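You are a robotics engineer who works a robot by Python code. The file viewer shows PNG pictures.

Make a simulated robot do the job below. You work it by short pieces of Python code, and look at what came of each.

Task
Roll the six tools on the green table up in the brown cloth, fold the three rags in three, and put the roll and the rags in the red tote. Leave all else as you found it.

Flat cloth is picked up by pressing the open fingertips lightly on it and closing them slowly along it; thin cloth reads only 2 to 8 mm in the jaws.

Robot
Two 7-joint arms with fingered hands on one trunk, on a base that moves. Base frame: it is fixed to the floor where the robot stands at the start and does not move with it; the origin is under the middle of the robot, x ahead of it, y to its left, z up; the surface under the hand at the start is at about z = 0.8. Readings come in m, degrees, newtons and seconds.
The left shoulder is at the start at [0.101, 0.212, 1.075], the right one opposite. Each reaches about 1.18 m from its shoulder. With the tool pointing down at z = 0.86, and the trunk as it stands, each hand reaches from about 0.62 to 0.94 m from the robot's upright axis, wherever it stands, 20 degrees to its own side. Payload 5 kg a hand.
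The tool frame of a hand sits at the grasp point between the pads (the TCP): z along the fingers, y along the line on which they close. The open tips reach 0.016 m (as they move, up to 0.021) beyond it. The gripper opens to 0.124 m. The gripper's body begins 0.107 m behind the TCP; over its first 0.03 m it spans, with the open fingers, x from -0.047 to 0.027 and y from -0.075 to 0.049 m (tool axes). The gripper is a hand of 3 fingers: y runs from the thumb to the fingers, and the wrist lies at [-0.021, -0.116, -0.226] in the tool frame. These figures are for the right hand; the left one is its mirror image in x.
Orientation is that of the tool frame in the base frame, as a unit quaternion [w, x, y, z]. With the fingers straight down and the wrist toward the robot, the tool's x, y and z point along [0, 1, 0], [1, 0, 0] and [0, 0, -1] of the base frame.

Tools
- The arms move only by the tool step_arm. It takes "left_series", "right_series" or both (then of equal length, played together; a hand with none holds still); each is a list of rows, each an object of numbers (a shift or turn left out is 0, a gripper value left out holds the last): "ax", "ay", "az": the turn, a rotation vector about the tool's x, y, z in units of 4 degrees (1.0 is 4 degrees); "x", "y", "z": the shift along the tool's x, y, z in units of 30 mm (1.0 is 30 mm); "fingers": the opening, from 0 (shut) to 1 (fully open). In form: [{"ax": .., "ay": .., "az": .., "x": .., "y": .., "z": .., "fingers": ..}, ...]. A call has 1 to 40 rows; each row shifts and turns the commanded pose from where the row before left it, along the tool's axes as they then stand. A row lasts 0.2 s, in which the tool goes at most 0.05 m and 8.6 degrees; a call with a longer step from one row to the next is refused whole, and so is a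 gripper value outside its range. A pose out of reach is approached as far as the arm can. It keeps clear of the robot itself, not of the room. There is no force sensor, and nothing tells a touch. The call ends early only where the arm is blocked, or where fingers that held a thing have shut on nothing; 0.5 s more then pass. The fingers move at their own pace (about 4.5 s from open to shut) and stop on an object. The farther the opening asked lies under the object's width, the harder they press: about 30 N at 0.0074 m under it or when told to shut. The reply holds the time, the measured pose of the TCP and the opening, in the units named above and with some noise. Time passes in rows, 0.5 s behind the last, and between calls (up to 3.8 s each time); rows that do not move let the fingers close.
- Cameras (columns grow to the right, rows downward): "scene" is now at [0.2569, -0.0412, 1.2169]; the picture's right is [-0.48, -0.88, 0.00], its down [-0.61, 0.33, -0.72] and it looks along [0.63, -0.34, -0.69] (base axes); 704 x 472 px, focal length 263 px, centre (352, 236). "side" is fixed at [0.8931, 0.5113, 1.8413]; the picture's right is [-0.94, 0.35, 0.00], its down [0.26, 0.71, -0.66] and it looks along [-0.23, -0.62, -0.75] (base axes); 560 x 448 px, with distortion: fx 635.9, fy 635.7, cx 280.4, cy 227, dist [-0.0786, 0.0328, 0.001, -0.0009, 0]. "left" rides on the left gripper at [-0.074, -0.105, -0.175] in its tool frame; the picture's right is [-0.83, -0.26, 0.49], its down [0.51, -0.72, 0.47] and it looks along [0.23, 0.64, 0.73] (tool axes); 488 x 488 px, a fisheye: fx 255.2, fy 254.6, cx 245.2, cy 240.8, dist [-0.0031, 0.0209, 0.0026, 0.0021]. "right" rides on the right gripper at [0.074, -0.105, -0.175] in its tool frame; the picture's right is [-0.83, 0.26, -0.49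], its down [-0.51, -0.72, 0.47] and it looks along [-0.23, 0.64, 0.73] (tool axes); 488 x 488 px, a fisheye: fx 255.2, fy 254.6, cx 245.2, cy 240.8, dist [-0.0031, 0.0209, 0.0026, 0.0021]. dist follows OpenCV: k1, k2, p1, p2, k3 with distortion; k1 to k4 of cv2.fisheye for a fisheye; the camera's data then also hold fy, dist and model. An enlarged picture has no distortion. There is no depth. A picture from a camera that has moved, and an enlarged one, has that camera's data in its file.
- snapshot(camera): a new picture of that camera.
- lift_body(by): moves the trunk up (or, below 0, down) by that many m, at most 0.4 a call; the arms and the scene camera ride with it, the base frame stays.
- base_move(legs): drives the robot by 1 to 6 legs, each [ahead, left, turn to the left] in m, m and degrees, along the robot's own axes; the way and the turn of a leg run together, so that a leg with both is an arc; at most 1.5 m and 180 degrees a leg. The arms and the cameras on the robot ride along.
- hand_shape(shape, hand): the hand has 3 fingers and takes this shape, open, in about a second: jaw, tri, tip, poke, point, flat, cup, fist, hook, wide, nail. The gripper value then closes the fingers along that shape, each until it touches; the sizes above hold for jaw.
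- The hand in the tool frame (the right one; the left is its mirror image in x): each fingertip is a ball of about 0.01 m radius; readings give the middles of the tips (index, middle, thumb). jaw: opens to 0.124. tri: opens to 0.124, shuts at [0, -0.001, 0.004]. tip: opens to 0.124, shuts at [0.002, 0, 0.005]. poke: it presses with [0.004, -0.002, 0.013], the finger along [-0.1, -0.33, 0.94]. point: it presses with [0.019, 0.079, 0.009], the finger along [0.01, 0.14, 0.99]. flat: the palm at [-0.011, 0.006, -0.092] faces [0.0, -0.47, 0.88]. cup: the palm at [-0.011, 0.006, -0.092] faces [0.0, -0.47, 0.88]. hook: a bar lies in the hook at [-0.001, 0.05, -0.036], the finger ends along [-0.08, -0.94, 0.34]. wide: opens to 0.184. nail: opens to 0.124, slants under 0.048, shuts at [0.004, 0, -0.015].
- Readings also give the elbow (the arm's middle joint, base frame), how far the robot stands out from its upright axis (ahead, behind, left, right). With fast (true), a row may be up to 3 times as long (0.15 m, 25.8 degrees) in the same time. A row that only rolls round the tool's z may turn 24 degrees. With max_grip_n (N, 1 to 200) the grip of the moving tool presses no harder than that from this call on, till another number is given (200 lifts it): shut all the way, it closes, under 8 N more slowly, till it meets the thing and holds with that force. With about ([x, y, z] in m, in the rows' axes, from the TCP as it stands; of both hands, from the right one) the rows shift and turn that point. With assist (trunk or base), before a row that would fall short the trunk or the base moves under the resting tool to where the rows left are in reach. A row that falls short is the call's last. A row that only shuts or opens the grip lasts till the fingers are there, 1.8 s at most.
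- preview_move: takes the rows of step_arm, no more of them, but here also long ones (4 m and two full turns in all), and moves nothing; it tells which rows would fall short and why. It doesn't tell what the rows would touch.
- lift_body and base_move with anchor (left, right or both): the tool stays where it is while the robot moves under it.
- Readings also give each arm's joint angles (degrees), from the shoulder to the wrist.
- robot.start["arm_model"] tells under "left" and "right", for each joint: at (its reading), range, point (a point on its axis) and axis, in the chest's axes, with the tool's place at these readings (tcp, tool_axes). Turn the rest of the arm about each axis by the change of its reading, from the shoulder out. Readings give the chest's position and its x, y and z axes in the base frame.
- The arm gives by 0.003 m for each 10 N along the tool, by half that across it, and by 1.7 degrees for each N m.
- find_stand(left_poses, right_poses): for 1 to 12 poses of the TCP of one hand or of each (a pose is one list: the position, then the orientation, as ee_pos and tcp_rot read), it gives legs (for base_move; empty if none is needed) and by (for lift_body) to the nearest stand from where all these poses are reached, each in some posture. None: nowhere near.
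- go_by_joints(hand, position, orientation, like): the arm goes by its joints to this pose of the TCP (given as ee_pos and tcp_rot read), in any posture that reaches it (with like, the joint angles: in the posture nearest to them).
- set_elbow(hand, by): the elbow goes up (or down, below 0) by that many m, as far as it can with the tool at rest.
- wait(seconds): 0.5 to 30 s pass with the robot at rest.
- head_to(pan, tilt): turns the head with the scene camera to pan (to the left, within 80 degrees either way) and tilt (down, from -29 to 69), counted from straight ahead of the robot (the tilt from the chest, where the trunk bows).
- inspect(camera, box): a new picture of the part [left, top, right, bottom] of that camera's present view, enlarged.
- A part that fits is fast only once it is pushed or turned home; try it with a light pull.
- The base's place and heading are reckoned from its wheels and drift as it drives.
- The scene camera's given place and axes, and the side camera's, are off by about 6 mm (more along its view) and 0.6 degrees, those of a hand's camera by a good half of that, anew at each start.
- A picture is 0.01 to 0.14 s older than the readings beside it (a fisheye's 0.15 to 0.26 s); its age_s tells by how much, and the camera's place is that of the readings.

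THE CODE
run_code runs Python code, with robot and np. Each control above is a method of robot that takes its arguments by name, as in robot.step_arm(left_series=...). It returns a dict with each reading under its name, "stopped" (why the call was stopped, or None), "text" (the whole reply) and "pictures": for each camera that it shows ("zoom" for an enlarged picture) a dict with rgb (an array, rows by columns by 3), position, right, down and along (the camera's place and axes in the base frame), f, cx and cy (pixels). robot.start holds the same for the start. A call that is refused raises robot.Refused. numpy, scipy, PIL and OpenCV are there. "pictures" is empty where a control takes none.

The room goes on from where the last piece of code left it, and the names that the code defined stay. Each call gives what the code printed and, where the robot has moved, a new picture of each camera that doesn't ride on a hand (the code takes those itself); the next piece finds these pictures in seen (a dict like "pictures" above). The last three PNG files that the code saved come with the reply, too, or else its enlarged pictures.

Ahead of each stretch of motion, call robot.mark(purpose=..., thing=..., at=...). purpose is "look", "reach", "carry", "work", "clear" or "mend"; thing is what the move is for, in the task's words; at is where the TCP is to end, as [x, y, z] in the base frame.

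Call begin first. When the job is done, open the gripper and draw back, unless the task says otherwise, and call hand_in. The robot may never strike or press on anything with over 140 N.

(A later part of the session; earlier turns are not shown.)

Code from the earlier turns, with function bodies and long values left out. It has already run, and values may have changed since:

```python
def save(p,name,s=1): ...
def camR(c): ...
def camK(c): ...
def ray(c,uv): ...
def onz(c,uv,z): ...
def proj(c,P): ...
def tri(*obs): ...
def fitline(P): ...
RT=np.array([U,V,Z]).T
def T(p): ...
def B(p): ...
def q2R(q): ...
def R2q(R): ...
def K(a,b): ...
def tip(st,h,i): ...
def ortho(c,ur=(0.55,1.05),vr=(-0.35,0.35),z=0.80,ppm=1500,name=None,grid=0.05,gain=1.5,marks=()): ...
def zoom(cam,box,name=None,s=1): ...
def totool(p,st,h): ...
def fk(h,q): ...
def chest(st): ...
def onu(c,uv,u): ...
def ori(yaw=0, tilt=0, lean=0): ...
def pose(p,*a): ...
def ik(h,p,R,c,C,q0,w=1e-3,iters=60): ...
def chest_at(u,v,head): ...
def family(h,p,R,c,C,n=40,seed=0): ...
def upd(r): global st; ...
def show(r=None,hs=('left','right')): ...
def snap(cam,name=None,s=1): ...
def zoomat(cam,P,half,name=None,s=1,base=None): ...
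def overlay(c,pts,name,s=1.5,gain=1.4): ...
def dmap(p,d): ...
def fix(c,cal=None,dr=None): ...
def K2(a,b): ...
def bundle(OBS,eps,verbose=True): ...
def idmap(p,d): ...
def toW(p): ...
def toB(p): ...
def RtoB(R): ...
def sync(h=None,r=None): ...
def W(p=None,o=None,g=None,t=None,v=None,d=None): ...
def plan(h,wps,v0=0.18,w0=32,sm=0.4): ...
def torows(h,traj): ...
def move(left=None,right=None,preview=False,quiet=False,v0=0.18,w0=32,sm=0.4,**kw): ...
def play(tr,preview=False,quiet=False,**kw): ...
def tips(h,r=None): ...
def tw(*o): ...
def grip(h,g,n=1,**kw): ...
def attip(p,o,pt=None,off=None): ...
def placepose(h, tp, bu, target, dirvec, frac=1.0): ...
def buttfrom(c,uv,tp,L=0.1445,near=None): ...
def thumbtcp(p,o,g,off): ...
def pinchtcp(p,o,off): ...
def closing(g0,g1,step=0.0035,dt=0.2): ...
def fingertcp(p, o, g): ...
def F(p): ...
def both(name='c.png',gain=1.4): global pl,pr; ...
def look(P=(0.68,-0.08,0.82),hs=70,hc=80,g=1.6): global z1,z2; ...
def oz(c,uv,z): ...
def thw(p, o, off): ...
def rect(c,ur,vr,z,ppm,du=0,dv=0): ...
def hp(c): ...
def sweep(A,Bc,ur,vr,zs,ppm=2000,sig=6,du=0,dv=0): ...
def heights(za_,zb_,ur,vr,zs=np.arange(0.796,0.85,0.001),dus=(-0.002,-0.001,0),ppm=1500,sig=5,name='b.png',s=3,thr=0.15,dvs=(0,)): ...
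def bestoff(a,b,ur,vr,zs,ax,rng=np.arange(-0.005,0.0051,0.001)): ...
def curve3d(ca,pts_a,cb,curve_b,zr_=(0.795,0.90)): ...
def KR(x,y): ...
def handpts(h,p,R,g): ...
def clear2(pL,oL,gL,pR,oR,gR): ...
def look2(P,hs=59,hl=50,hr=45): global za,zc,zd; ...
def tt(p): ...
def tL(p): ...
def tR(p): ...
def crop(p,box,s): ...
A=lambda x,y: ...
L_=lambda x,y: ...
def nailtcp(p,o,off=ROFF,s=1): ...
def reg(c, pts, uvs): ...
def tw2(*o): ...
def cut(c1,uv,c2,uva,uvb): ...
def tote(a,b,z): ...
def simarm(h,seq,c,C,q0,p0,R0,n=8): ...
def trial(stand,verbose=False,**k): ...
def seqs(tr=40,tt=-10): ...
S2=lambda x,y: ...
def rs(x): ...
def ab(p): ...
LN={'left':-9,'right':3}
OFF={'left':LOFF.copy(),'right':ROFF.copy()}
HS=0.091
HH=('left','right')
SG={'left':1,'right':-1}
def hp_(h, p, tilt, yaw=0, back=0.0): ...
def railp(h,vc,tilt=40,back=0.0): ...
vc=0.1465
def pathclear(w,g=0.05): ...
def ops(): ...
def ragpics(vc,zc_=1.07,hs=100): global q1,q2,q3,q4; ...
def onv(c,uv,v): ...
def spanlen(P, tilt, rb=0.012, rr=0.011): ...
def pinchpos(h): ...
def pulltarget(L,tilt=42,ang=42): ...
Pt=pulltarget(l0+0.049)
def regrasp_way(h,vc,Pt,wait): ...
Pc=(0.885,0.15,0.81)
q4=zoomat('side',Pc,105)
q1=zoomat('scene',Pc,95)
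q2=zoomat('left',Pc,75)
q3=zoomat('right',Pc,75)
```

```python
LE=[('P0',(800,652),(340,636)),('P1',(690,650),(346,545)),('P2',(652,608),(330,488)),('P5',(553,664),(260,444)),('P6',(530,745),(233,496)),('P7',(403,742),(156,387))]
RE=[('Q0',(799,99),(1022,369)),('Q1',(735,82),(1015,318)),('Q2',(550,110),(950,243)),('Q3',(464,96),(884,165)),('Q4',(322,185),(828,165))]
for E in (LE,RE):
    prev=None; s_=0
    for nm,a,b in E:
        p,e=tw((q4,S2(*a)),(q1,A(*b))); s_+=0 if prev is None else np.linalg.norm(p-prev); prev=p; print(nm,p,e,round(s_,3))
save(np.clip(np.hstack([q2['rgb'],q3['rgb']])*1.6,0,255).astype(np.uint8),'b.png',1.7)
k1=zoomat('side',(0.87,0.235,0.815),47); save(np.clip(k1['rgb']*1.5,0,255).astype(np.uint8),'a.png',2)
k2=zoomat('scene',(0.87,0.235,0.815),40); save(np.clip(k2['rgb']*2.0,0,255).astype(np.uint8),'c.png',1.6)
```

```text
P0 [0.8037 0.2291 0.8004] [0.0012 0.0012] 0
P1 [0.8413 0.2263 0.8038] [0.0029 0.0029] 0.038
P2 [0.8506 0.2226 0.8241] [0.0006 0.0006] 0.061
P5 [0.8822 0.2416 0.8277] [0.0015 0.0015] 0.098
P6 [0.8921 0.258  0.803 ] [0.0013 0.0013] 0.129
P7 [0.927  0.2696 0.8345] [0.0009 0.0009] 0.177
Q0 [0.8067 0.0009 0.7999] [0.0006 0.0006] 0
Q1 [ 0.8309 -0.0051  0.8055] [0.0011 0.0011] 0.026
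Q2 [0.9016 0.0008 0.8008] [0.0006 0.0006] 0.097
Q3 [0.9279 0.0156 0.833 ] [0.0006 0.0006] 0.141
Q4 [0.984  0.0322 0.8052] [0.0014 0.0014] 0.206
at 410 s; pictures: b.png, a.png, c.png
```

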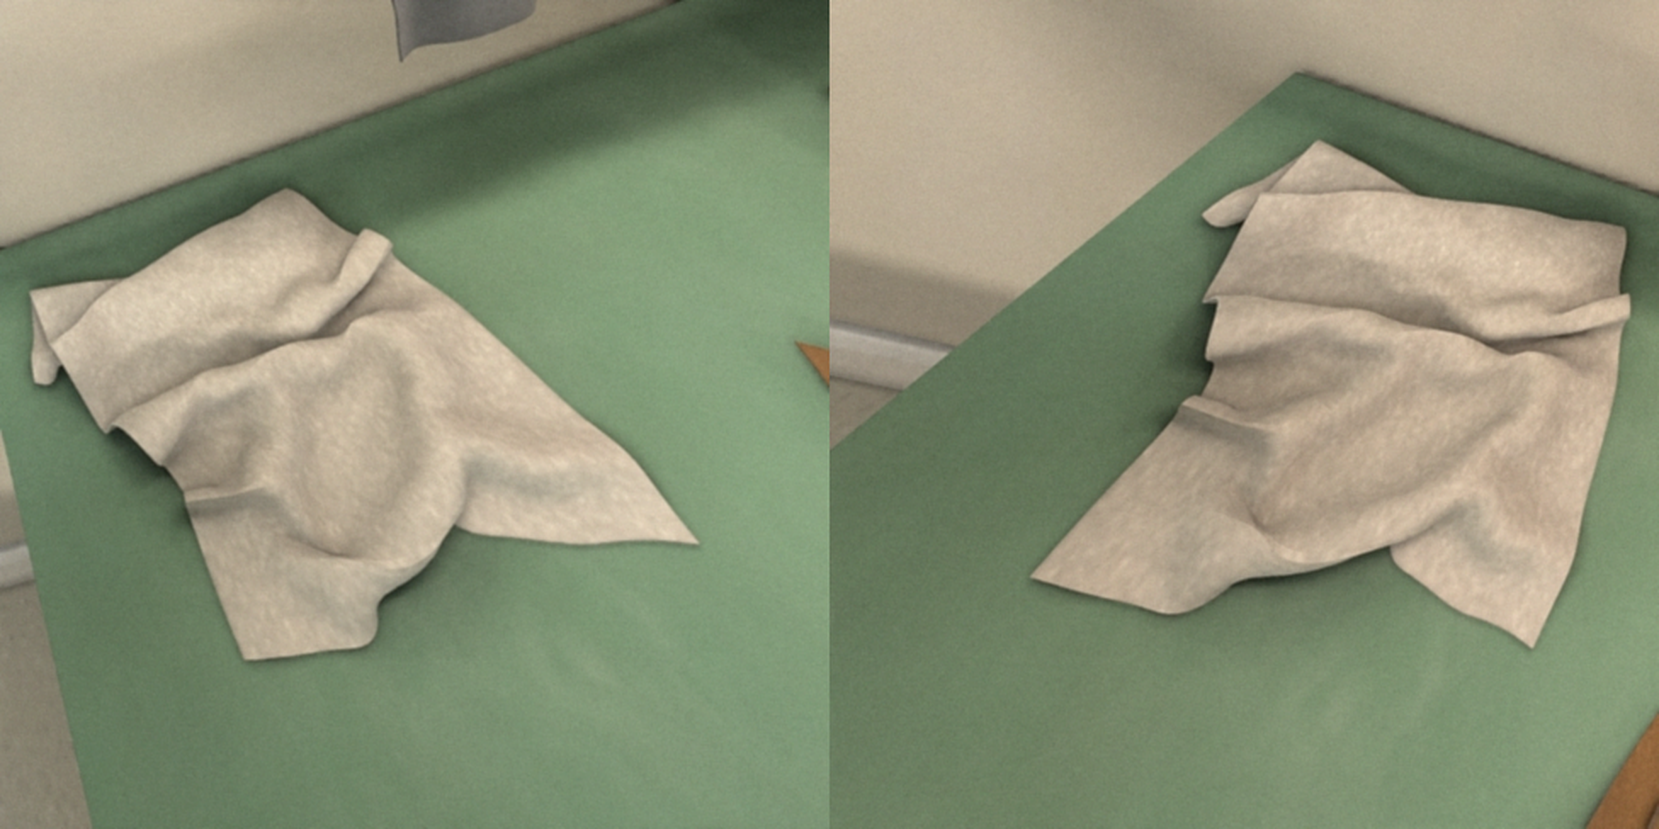

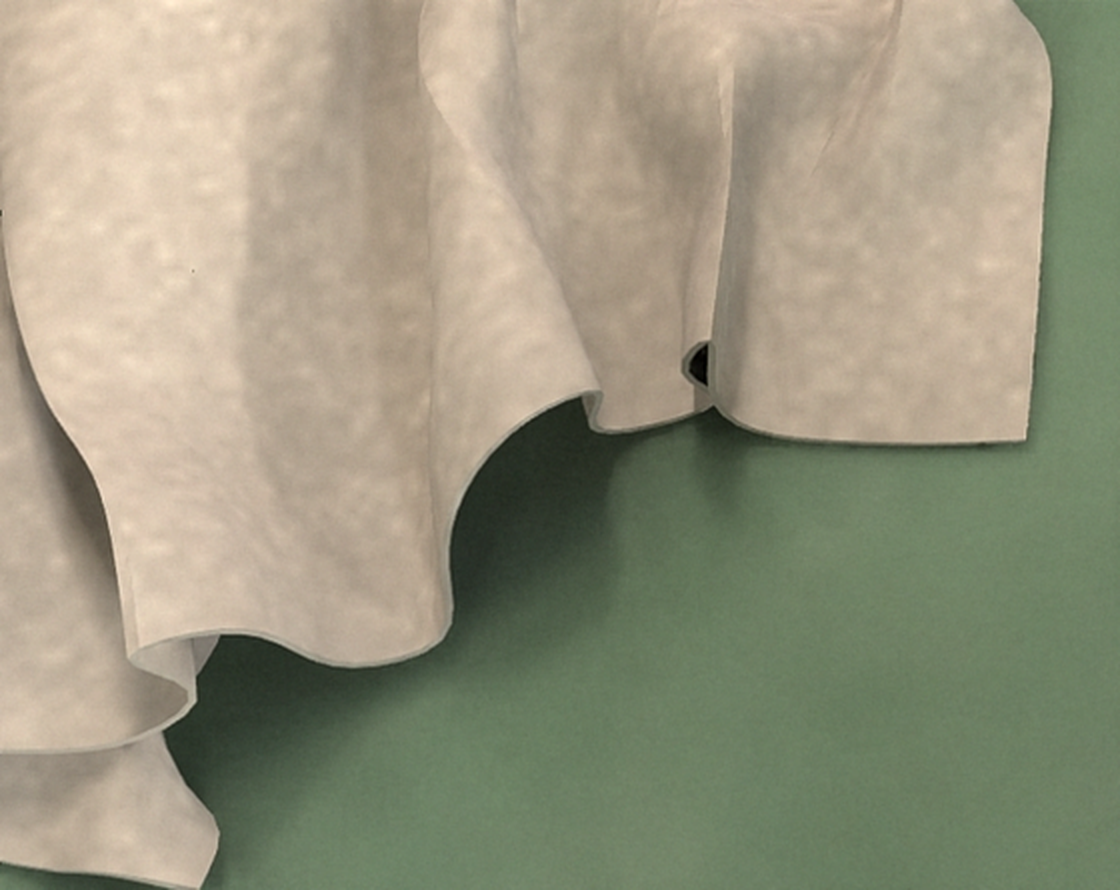

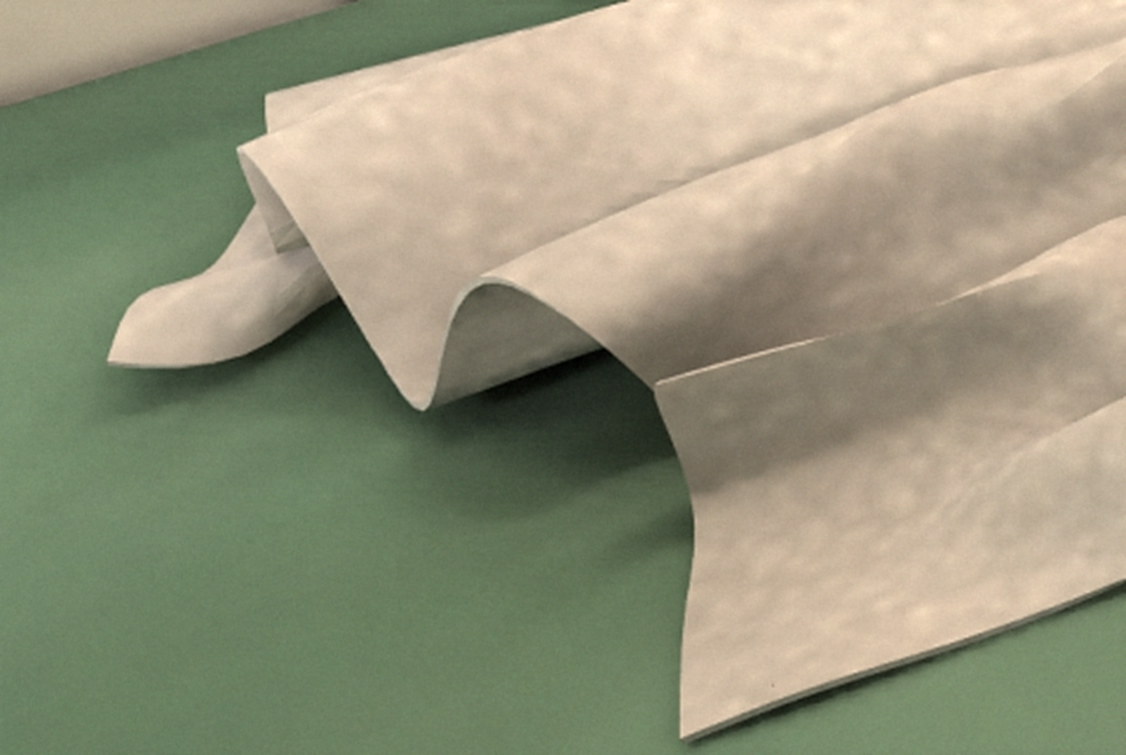

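```python
def Rm(o): return RT.T@ori(*o)
def ftcp(h,p,o,g): return np.array(p)-Rm(o)@np.array([0,g/2+0.0105,0.0045])-OFF[h]
oL=(9,2,-8); oR=(14,3,2); gL,gR=0.027,0.050
fL=np.array([0.909,0.216,0.8150]); fR=np.array([0.946,0.047,0.8135])
pL=ftcp('left',fL,oL,gL); pR=ftcp('right',fR,oR,gR)
print('thumbs',pL+OFF['left']+Rm(oL)@np.array([0,-gL/2-0.011,0.0025]),pR+OFF['right']+Rm(oR)@np.array([0,-gR/2-0.011,0.0025]),clear2(pL,oL,gL,pR,oR,gR))
w=dict(left=[W((0.84,0.243,1.235),(0,30,-9),t=0.6),W((0.825,0.235,1.08),(4,20,-9),g=gL,t=0.9),W(pL+[-0.012,0,0.075],oL,t=1.2),W(pL+[0,0,0.035],t=0.5)],
       right=[W((0.84,0.048,1.235),(0,30,3),t=0.6),W((0.83,0.04,1.08),(6,20,3),g=gR,t=0.9),W(pR+[-0.015,0,0.075],oR,t=1.2),W(pR+[0,0,0.035],t=0.5)])
print(pathclear(w)); r=move(**w,preview=True)
if 'every row is in reach' in r['text'] and pathclear(w)>0.01:
    robot.mark(purpose="mend",thing="the beige rag",at=F(pL))
    move(**w)
    q2=zoomat('left',(0.885,0.21,0.82),60); q3=zoomat('right',(0.915,0.04,0.82),60)
    save(np.clip(np.hstack([q2['rgb'],q3['rgb']])*1.6,0,255).astype(np.uint8),'b.png',1.5)
    q4=zoomat('side',(0.9,0.14,0.83),90); overlay(q4,list(tips('left')+OFF['left']-[0,0,0.035])+list(tips('right')+OFF['right']-[0,0,0.035]),'a.png',s=2,gain=1.4)
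```

```text
thumbs [0.861  0.2087 0.8153] [0.8766 0.0296 0.8118] (np.float64(0.03), np.int64(8), np.int64(8))
0.03
18 rows; every row is in reach
left fingertips at the last pose, as now bent (base frame): [[0.938, -0.061, 0.85], [0.942, -0.037, 0.847], [0.874, -0.043, 0.848]]
right fingertips at the last pose, as now bent (base frame): [[0.915, -0.222, 0.849], [0.915, -0.245, 0.848], [0.849, -0.227, 0.847]]
left err mm [ 0.3 -0.7 -0.9] deg [ 0.2 -0.1  0.1]
right err mm [ 0.9  0.6 -0.7] deg [-0.1 -0.2  0.1]
left tcp [0.8826 0.2138 0.8527] y [0.99 0.15 0.03] z [ 0.05 -0.13 -0.99] open 0.0266 q [123.7, 58.8, -87.0, 117.0, 50.6, -80.8, 89.7] elbow [0.608 0.666 1.062]
right tcp [0.912  0.0334 0.8514] y [0.97 0.24 0.05] z [ 0.05  0.04 -1.  ] open 0.0497 q [119.2, 25.4, -80.3, 91.5, 61.0, -62.8, 38.7] elbow [ 0.473 -0.326  1.023]
t 413.6 base [0.1217, 0.1733, -34.0] chest [0.1926, 0.128, 1.0873] []
at 414 s; pictures: scene, side, b.png, a.png
```

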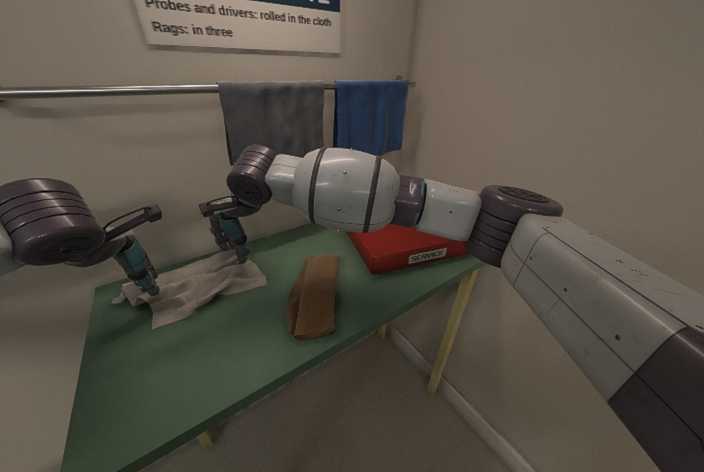

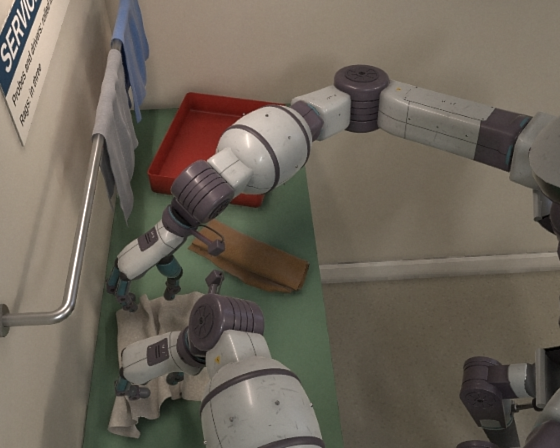

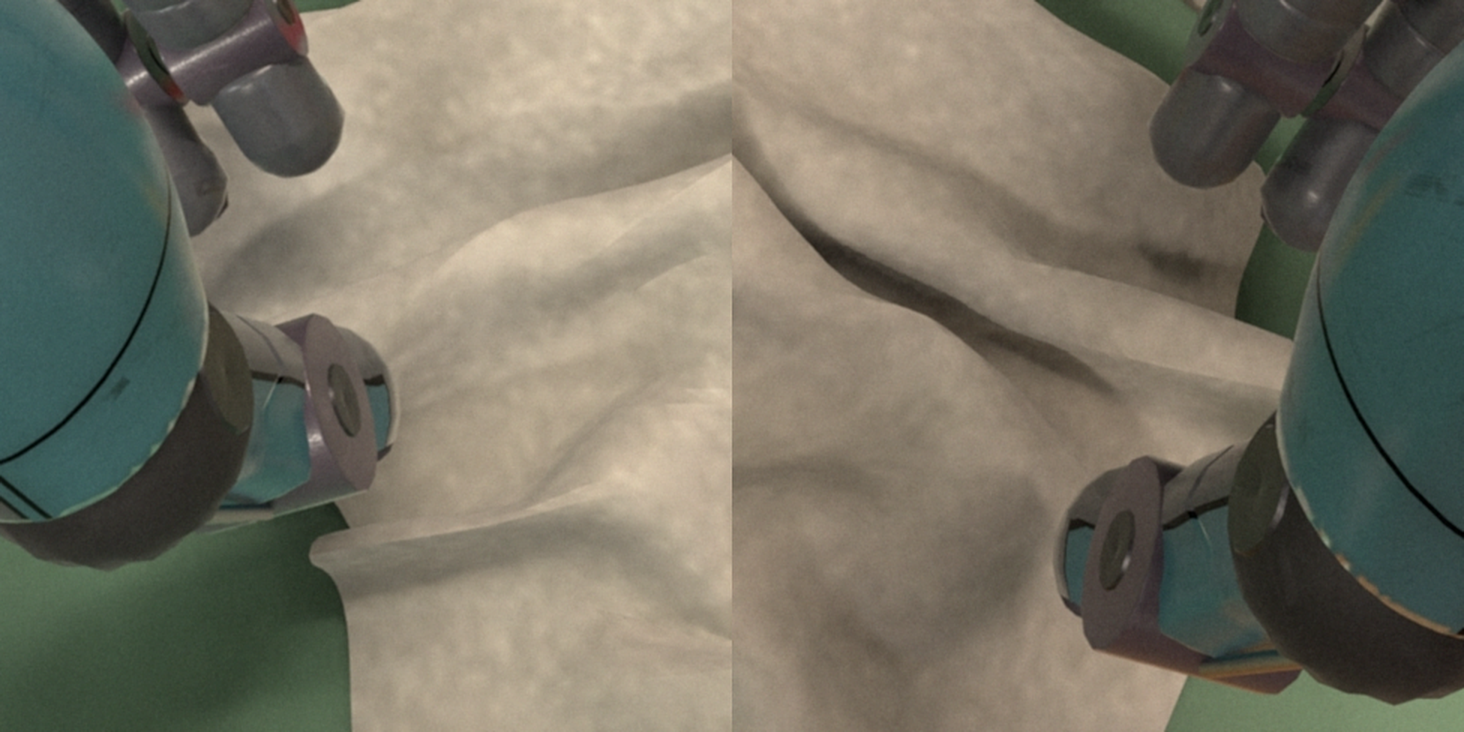

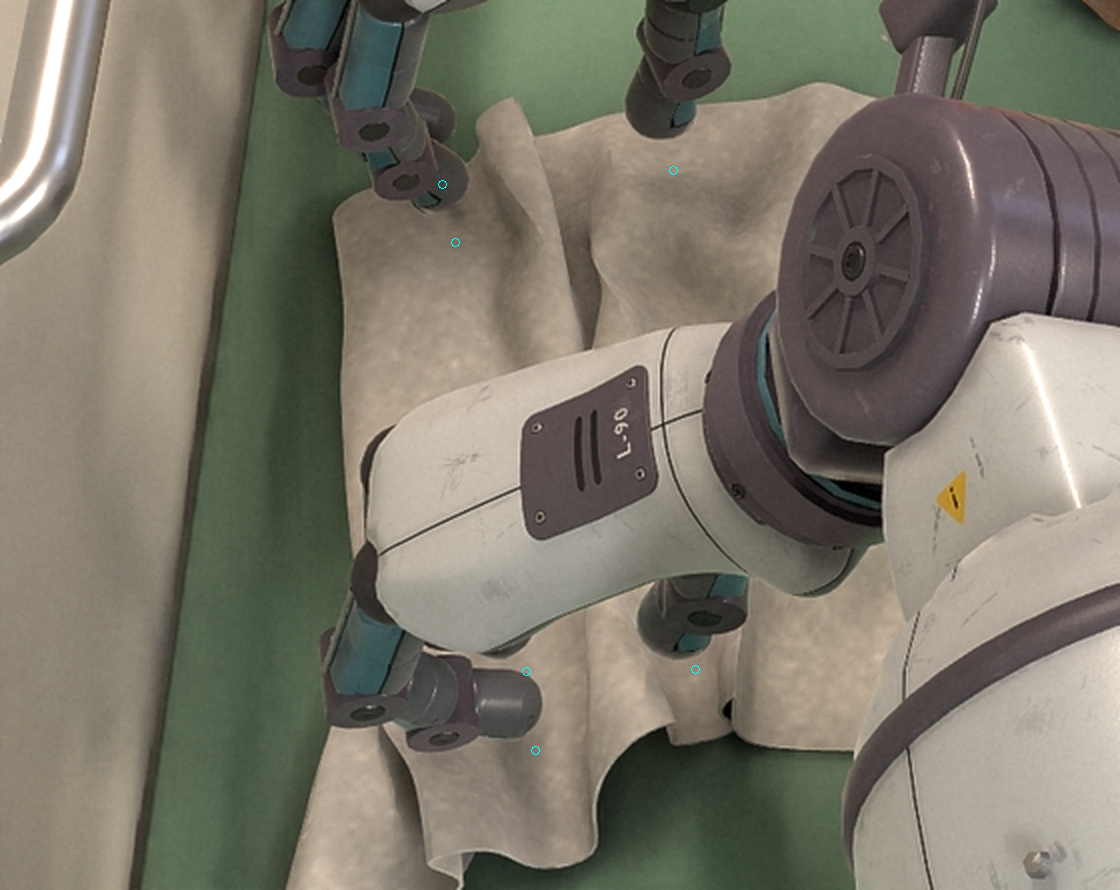

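```python
def close_way(h,f,o,g0,share,n,gend=0.004):
    # close in n rows; the fingers give way by the share of the closing, the thumb does the rest
    y=Rm(o)[:,1]*[1,1,0]; out=[]
    for g in np.linspace(g0,gend,n+1)[1:]:
        out.append(W(ftcp(h,np.array(f)-y*share*(g0-g),o,g),g=g,t=0.2))
    return out+[W(g=0.0,t=0.8)]
move(left=[W(pL+[0,0,0.008],t=0.6),W(pL,t=0.5)],right=[W(pR+[0,0,0.008],t=0.6),W(pR,t=0.5)],max_grip_n=8)
move(left=close_way('left',fL,oL,gL,0.4,12),right=close_way('right',fR,oR,gR,0.15,12)); print(ops())
move(**{h:[W(d=(-0.01,0,0.045),v=0.06)] for h in HH},quiet=True); print(ops())
q4=zoomat('side',(0.89,0.14,0.83),100); save(np.clip(q4['rgb']*1.4,0,255).astype(np.uint8),'a.png',2)
q1=zoomat('scene',(0.885,0.15,0.83),95); save(np.clip(q1['rgb']*2.0,0,255).astype(np.uint8),'b.png',1.6); both()
```

```text
left err mm [ 0.1 -0.4 -0.3] deg [ 0.2 -0.1  0. ]
right err mm [ 0.1 -0.   1.5] deg [-0.1 -0.2  0.1]
left tcp [0.8824 0.214  0.8183] y [0.99 0.16 0.03] z [ 0.05 -0.13 -0.99] open 0.0266 q [120.5, 58.7, -87.6, 116.8, 47.3, -79.0, 91.1] elbow [0.607 0.665 1.047]
right tcp [0.9111 0.0328 0.8186] y [0.97 0.24 0.05] z [ 0.05  0.04 -1.  ] open 0.0493 q [116.7, 25.4, -80.8, 91.3, 58.6, -61.2, 39.1] elbow [ 0.471 -0.326  1.003]
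t 415.2 base [0.1217, 0.1733, -34.0] chest [0.1922, 0.1283, 1.0874] []
left err mm [ 0.5 -0.6 -1.1] deg [ 0.2 -0.1  0. ]
right err mm [ 0.3 -0.1 -0.8] deg [-0.2 -0.1  0.1]
left tcp [0.8851 0.2142 0.8179] y [0.99 0.16 0.03] z [ 0.05 -0.13 -0.99] open 0.0088 q [120.5, 58.7, -87.5, 116.5, 47.4, -78.9, 90.8] elbow [0.607 0.665 1.045]
right tcp [0.9269 0.0365 0.8175] y [0.97 0.24 0.06] z [ 0.05  0.04 -1.  ] open 0.0129 q [117.5, 23.9, -81.4, 88.4, 59.4, -60.2, 38.1] elbow [ 0.479 -0.316  1.006]
t 419.2 base [0.1217, 0.1733, -34.0] chest [0.193, 0.1279, 1.086] []
{'left': 0.0088, 'right': 0.0129}
{'left': 0.0088, 'right': 0.0129}
at 423 s; pictures: scene, side, a.png, b.png, c.png
```

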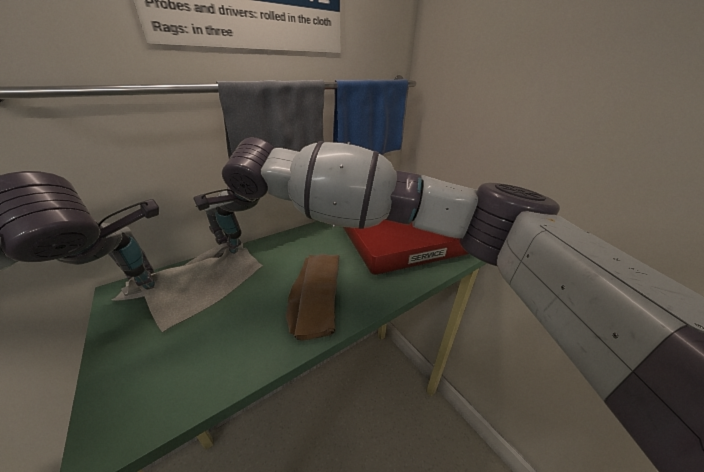

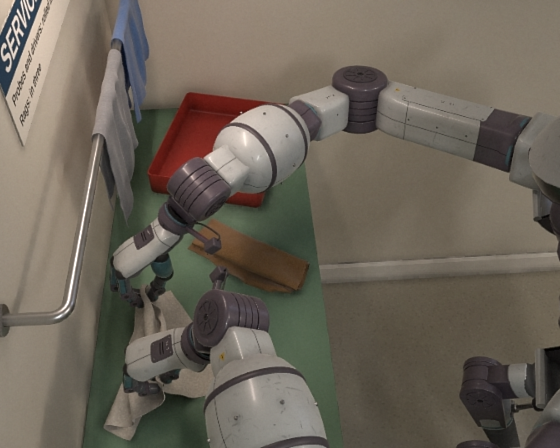

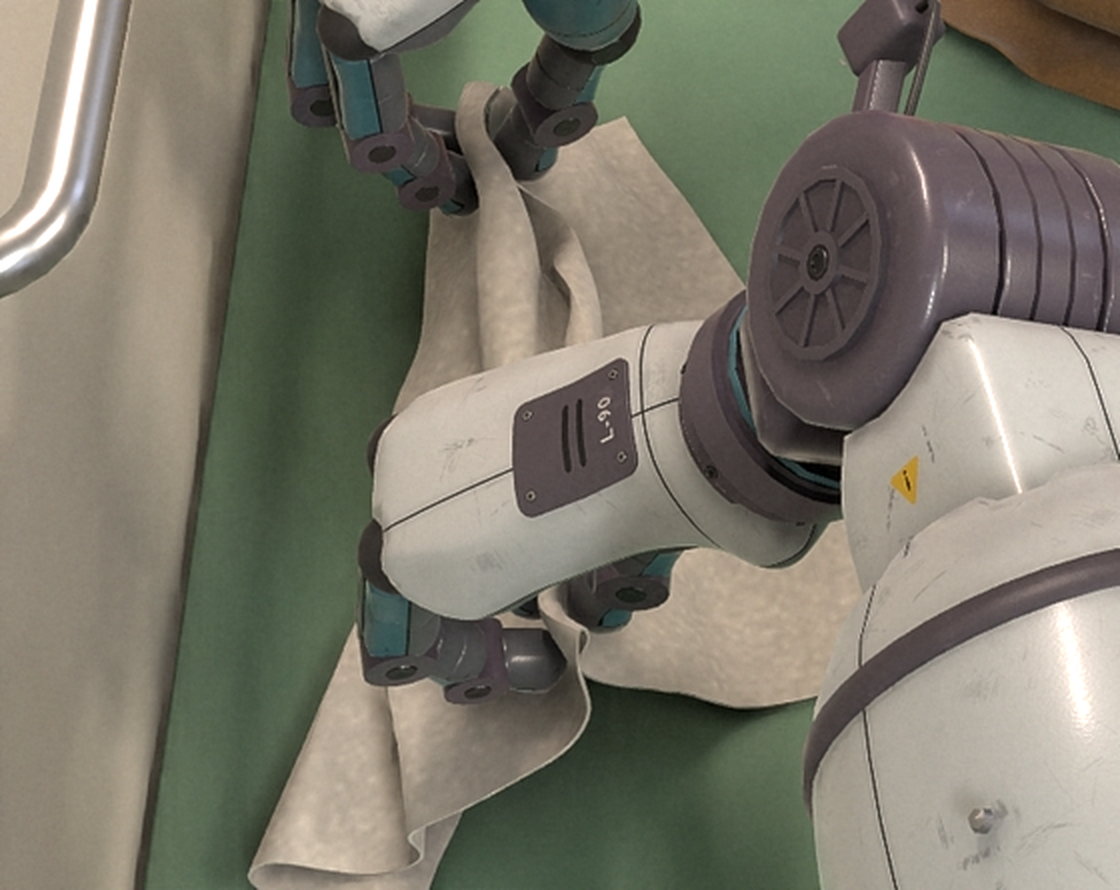

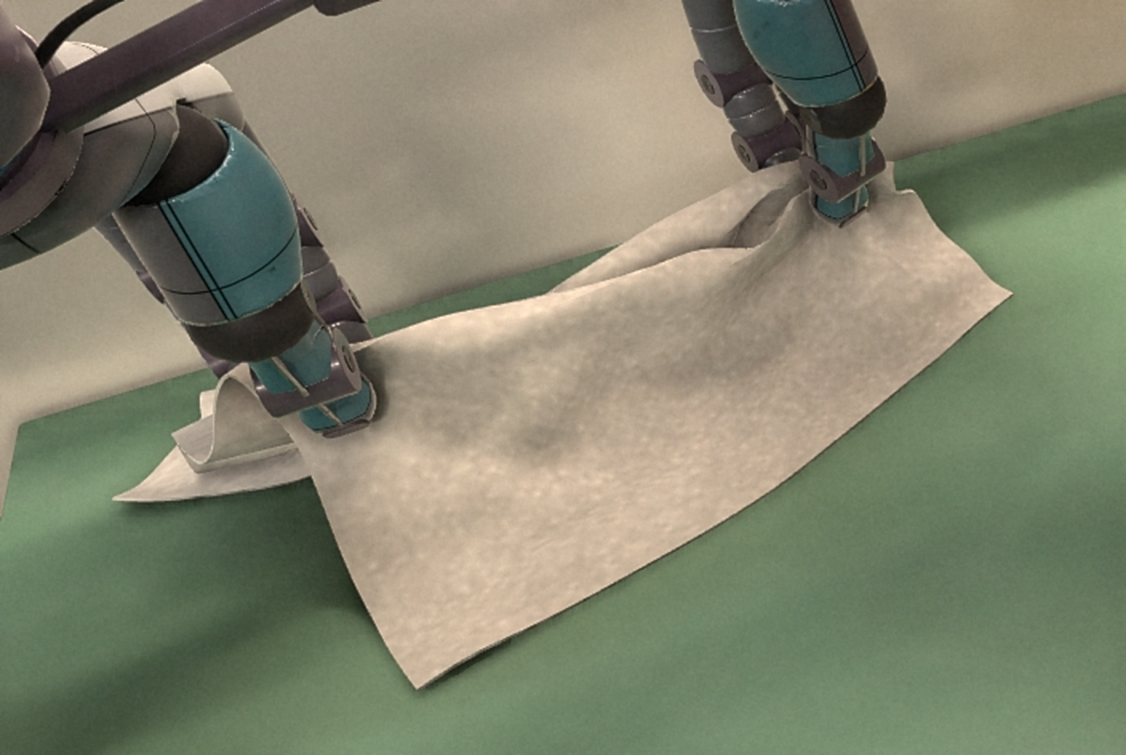

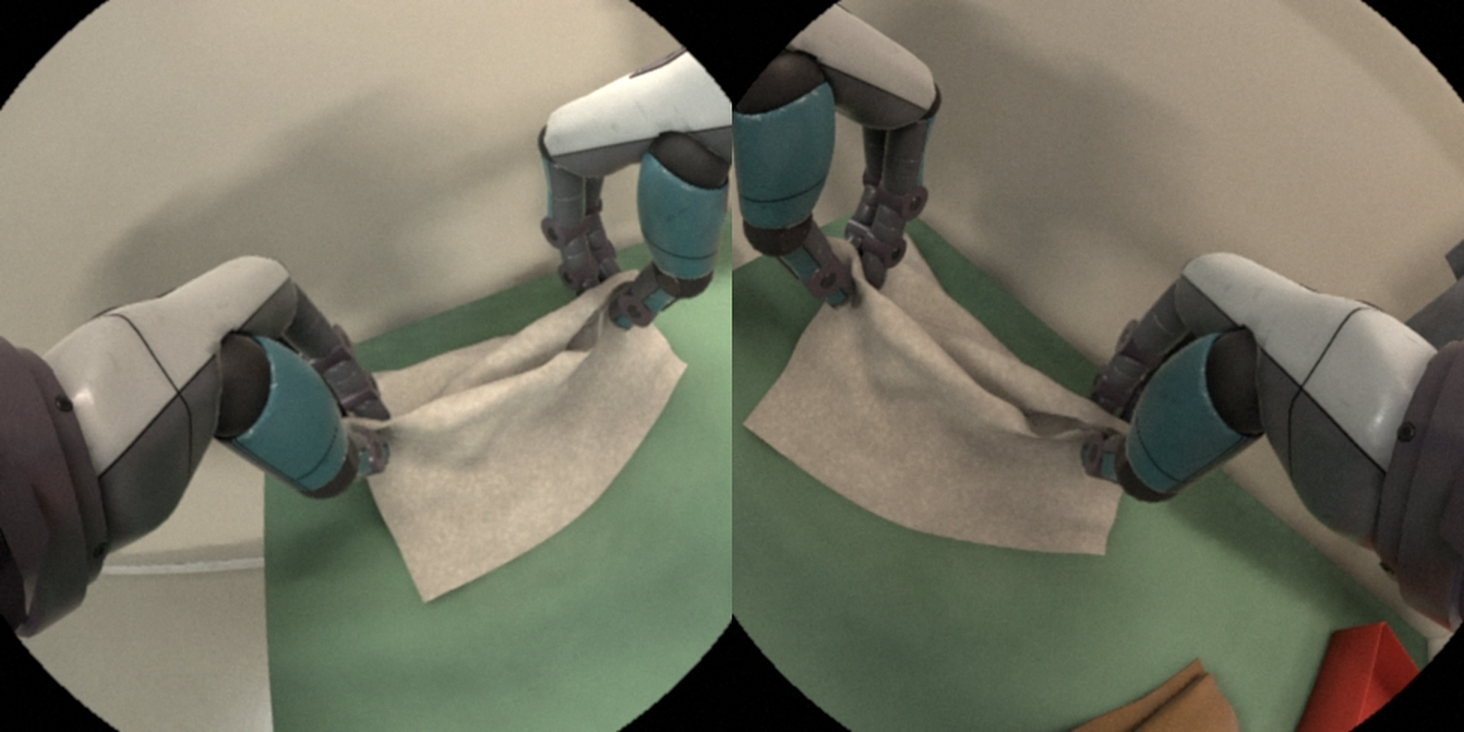

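```python
def pair(c,yaw,tilt,hs=0.088,dz=0.0):
    # told TCPs and orientations for both hands with the pinches at c, on a line square to yaw
    e=np.array([-np.sin(np.radians(yaw)),np.cos(np.radians(yaw)),0])
    return {h:(hp_(h,np.array(c)+SG[h]*(hs*e+[0,0,dz/2]),tilt,yaw),(yaw,tilt,LN[h])) for h in HH}
def pway(lst,hs=0.088):
    w={h:[] for h in HH}
    for c,yaw,tilt,t,*rest in lst:
        P=pair(c,yaw,tilt,hs,*rest)
        for h in HH: w[h].append(W(P[h][0],P[h][1],t=t))
    return w
print(pinchpos('left'),pinchpos('right'))
w=pway([((0.865,0.127,0.97),11,6,0.9),((0.80,0.11,1.11),3,12,1.2)])
r=move(**w,preview=True); print(pathclear(w,0.01))
robot.mark(purpose="carry",thing="the beige rag",at=F(tote(-0.02,0.088,1.06)))
move(**w); print(ops())
q4=zoomat('side',(0.8,0.12,0.97),120); save(np.clip(q4['rgb']*1.4,0,255).astype(np.uint8),'a.png',2)
q1=zoomat('scene',(0.8,0.11,0.98),150); save(np.clip(q1['rgb']*2.0,0,255).astype(np.uint8),'b.png',1.6); both()
```

```text
[0.8776 0.2127 0.8601] [0.9172 0.0423 0.8583]
13 rows; every row is in reach
left fingertips at the last pose, as now bent (base frame): [[0.825, -0.046, 1.112], [0.833, -0.024, 1.109], [0.809, -0.033, 1.109]]
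right fingertips at the last pose, as now bent (base frame): [[0.789, -0.208, 1.113], [0.785, -0.232, 1.112], [0.764, -0.211, 1.111]]
0.025
left err mm [ 0.5 -0.3 -0.8] deg [ 0.2  0.1 -0.2]
right err mm [-0.5  0.1 -1.4] deg [0.1 0.1 0. ]
left tcp [0.7922 0.1998 1.1131] y [0.98 0.05 0.2 ] z [ 0.21 -0.14 -0.97] open 0.0084 q [142.1, 58.2, -75.6, 126.1, 64.4, -96.1, 84.7] elbow [0.598 0.665 1.163]
right tcp [0.8029 0.0166 1.1135] y [0.98 0.05 0.21] z [ 0.2   0.06 -0.98] open 0.0129 q [134.5, 33.1, -70.4, 109.2, 65.3, -80.5, 56.4] elbow [ 0.425 -0.374  1.149]
t 430.7 base [0.1217, 0.1734, -34.0] chest [0.1919, 0.1286, 1.0908] []
{'left': 0.0084, 'right': 0.0129}
at 431 s; pictures: scene, side, a.png, b.png, c.png
```

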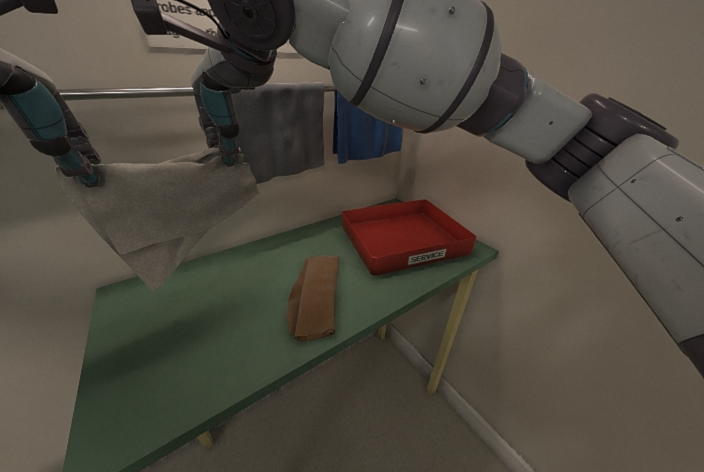

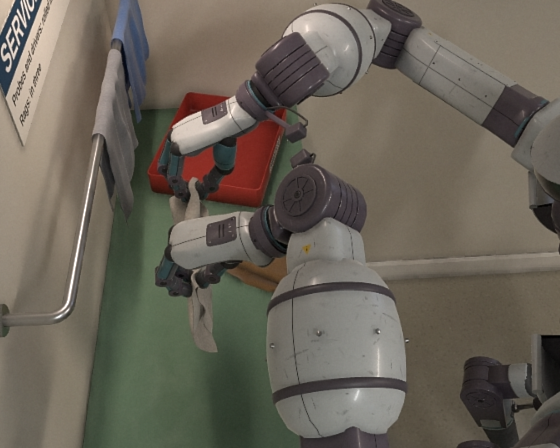

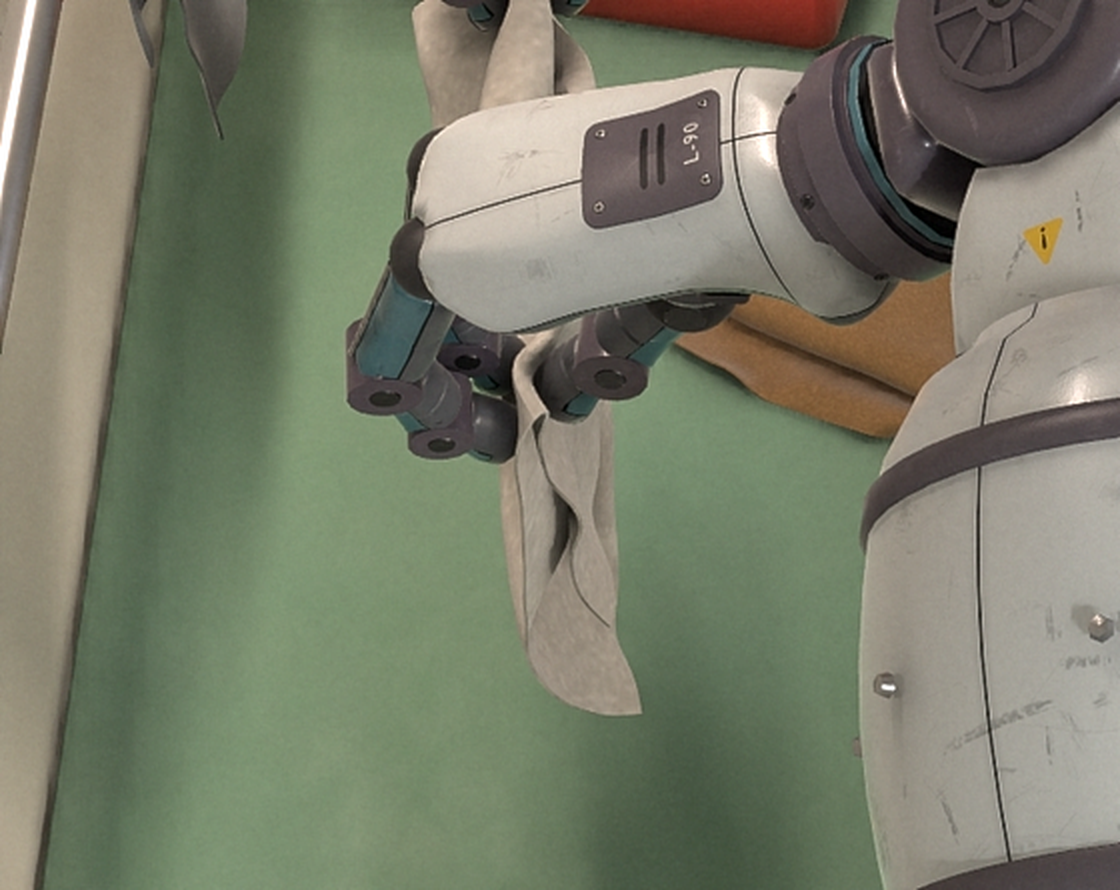

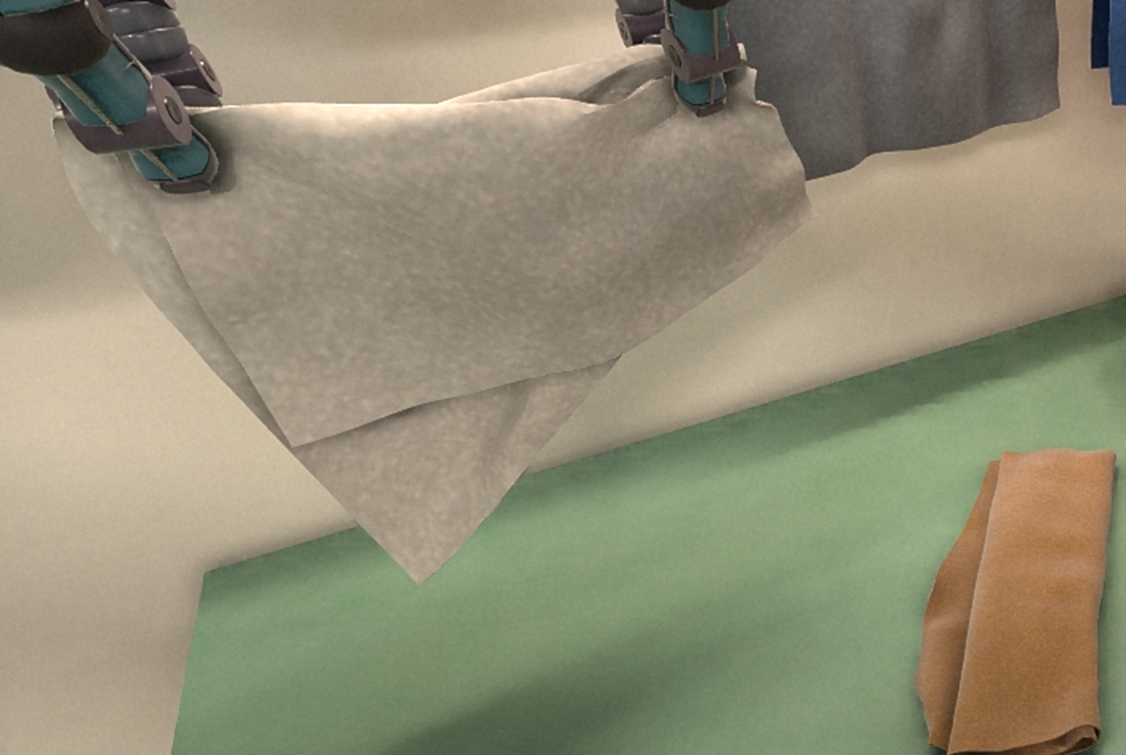

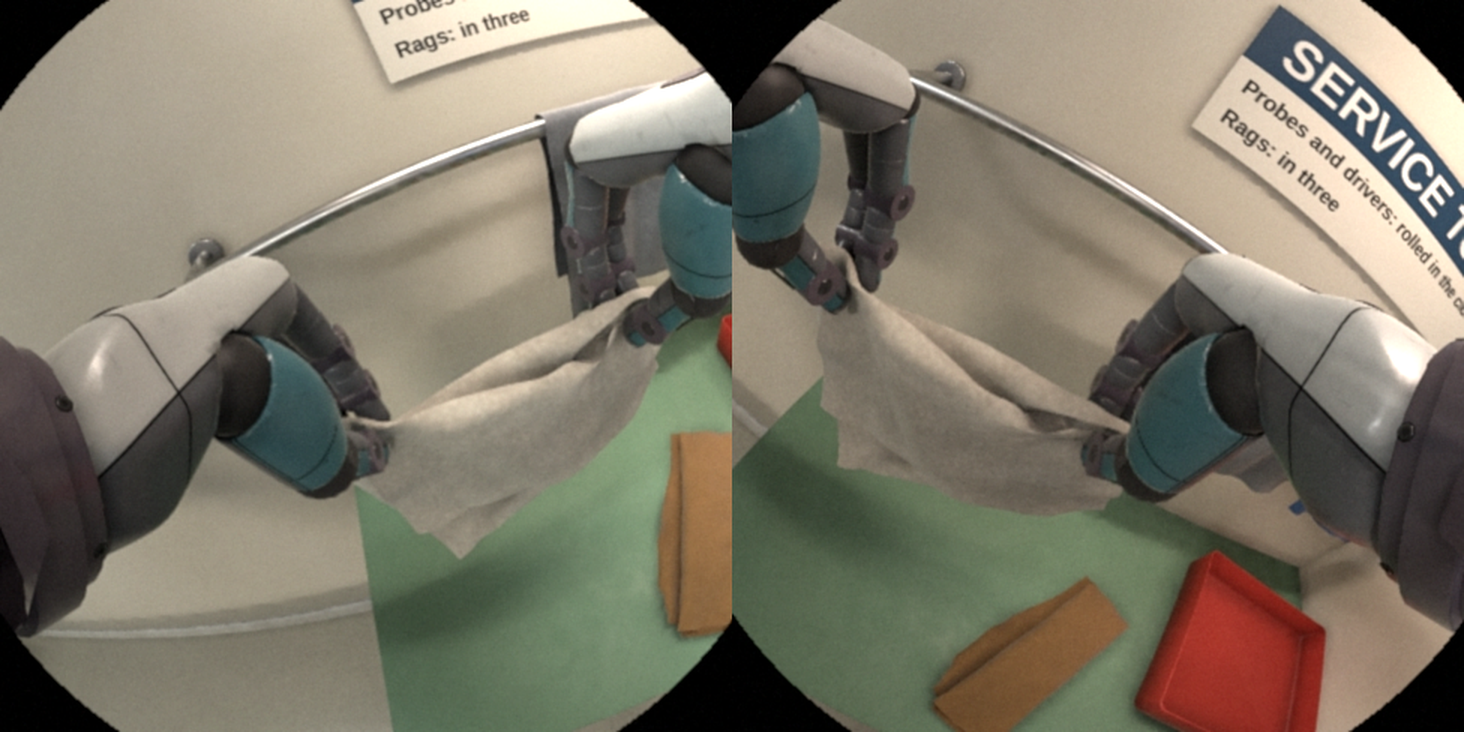

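```python
Pr=pinchpos('right')
q4=zoomat('side',Pr+[0,0.02,-0.03],47); save(np.clip(q4['rgb']*1.4,0,255).astype(np.uint8),'a.png',2)
q1=zoomat('scene',Pr+[0,0.02,-0.02],58); save(np.clip(q1['rgb']*2.0,0,255).astype(np.uint8),'b.png',1.6)
q2=zoomat('left',Pr+[0,0.02,-0.02],55); q3=zoomat('right',Pr+[0,0.02,-0.04],80)
save(np.clip(np.hstack([q2['rgb'],q3['rgb']])*1.6,0,255).astype(np.uint8),'c.png',1.5)
```

```text
at 431 s; pictures: a.png, b.png, c.png
```

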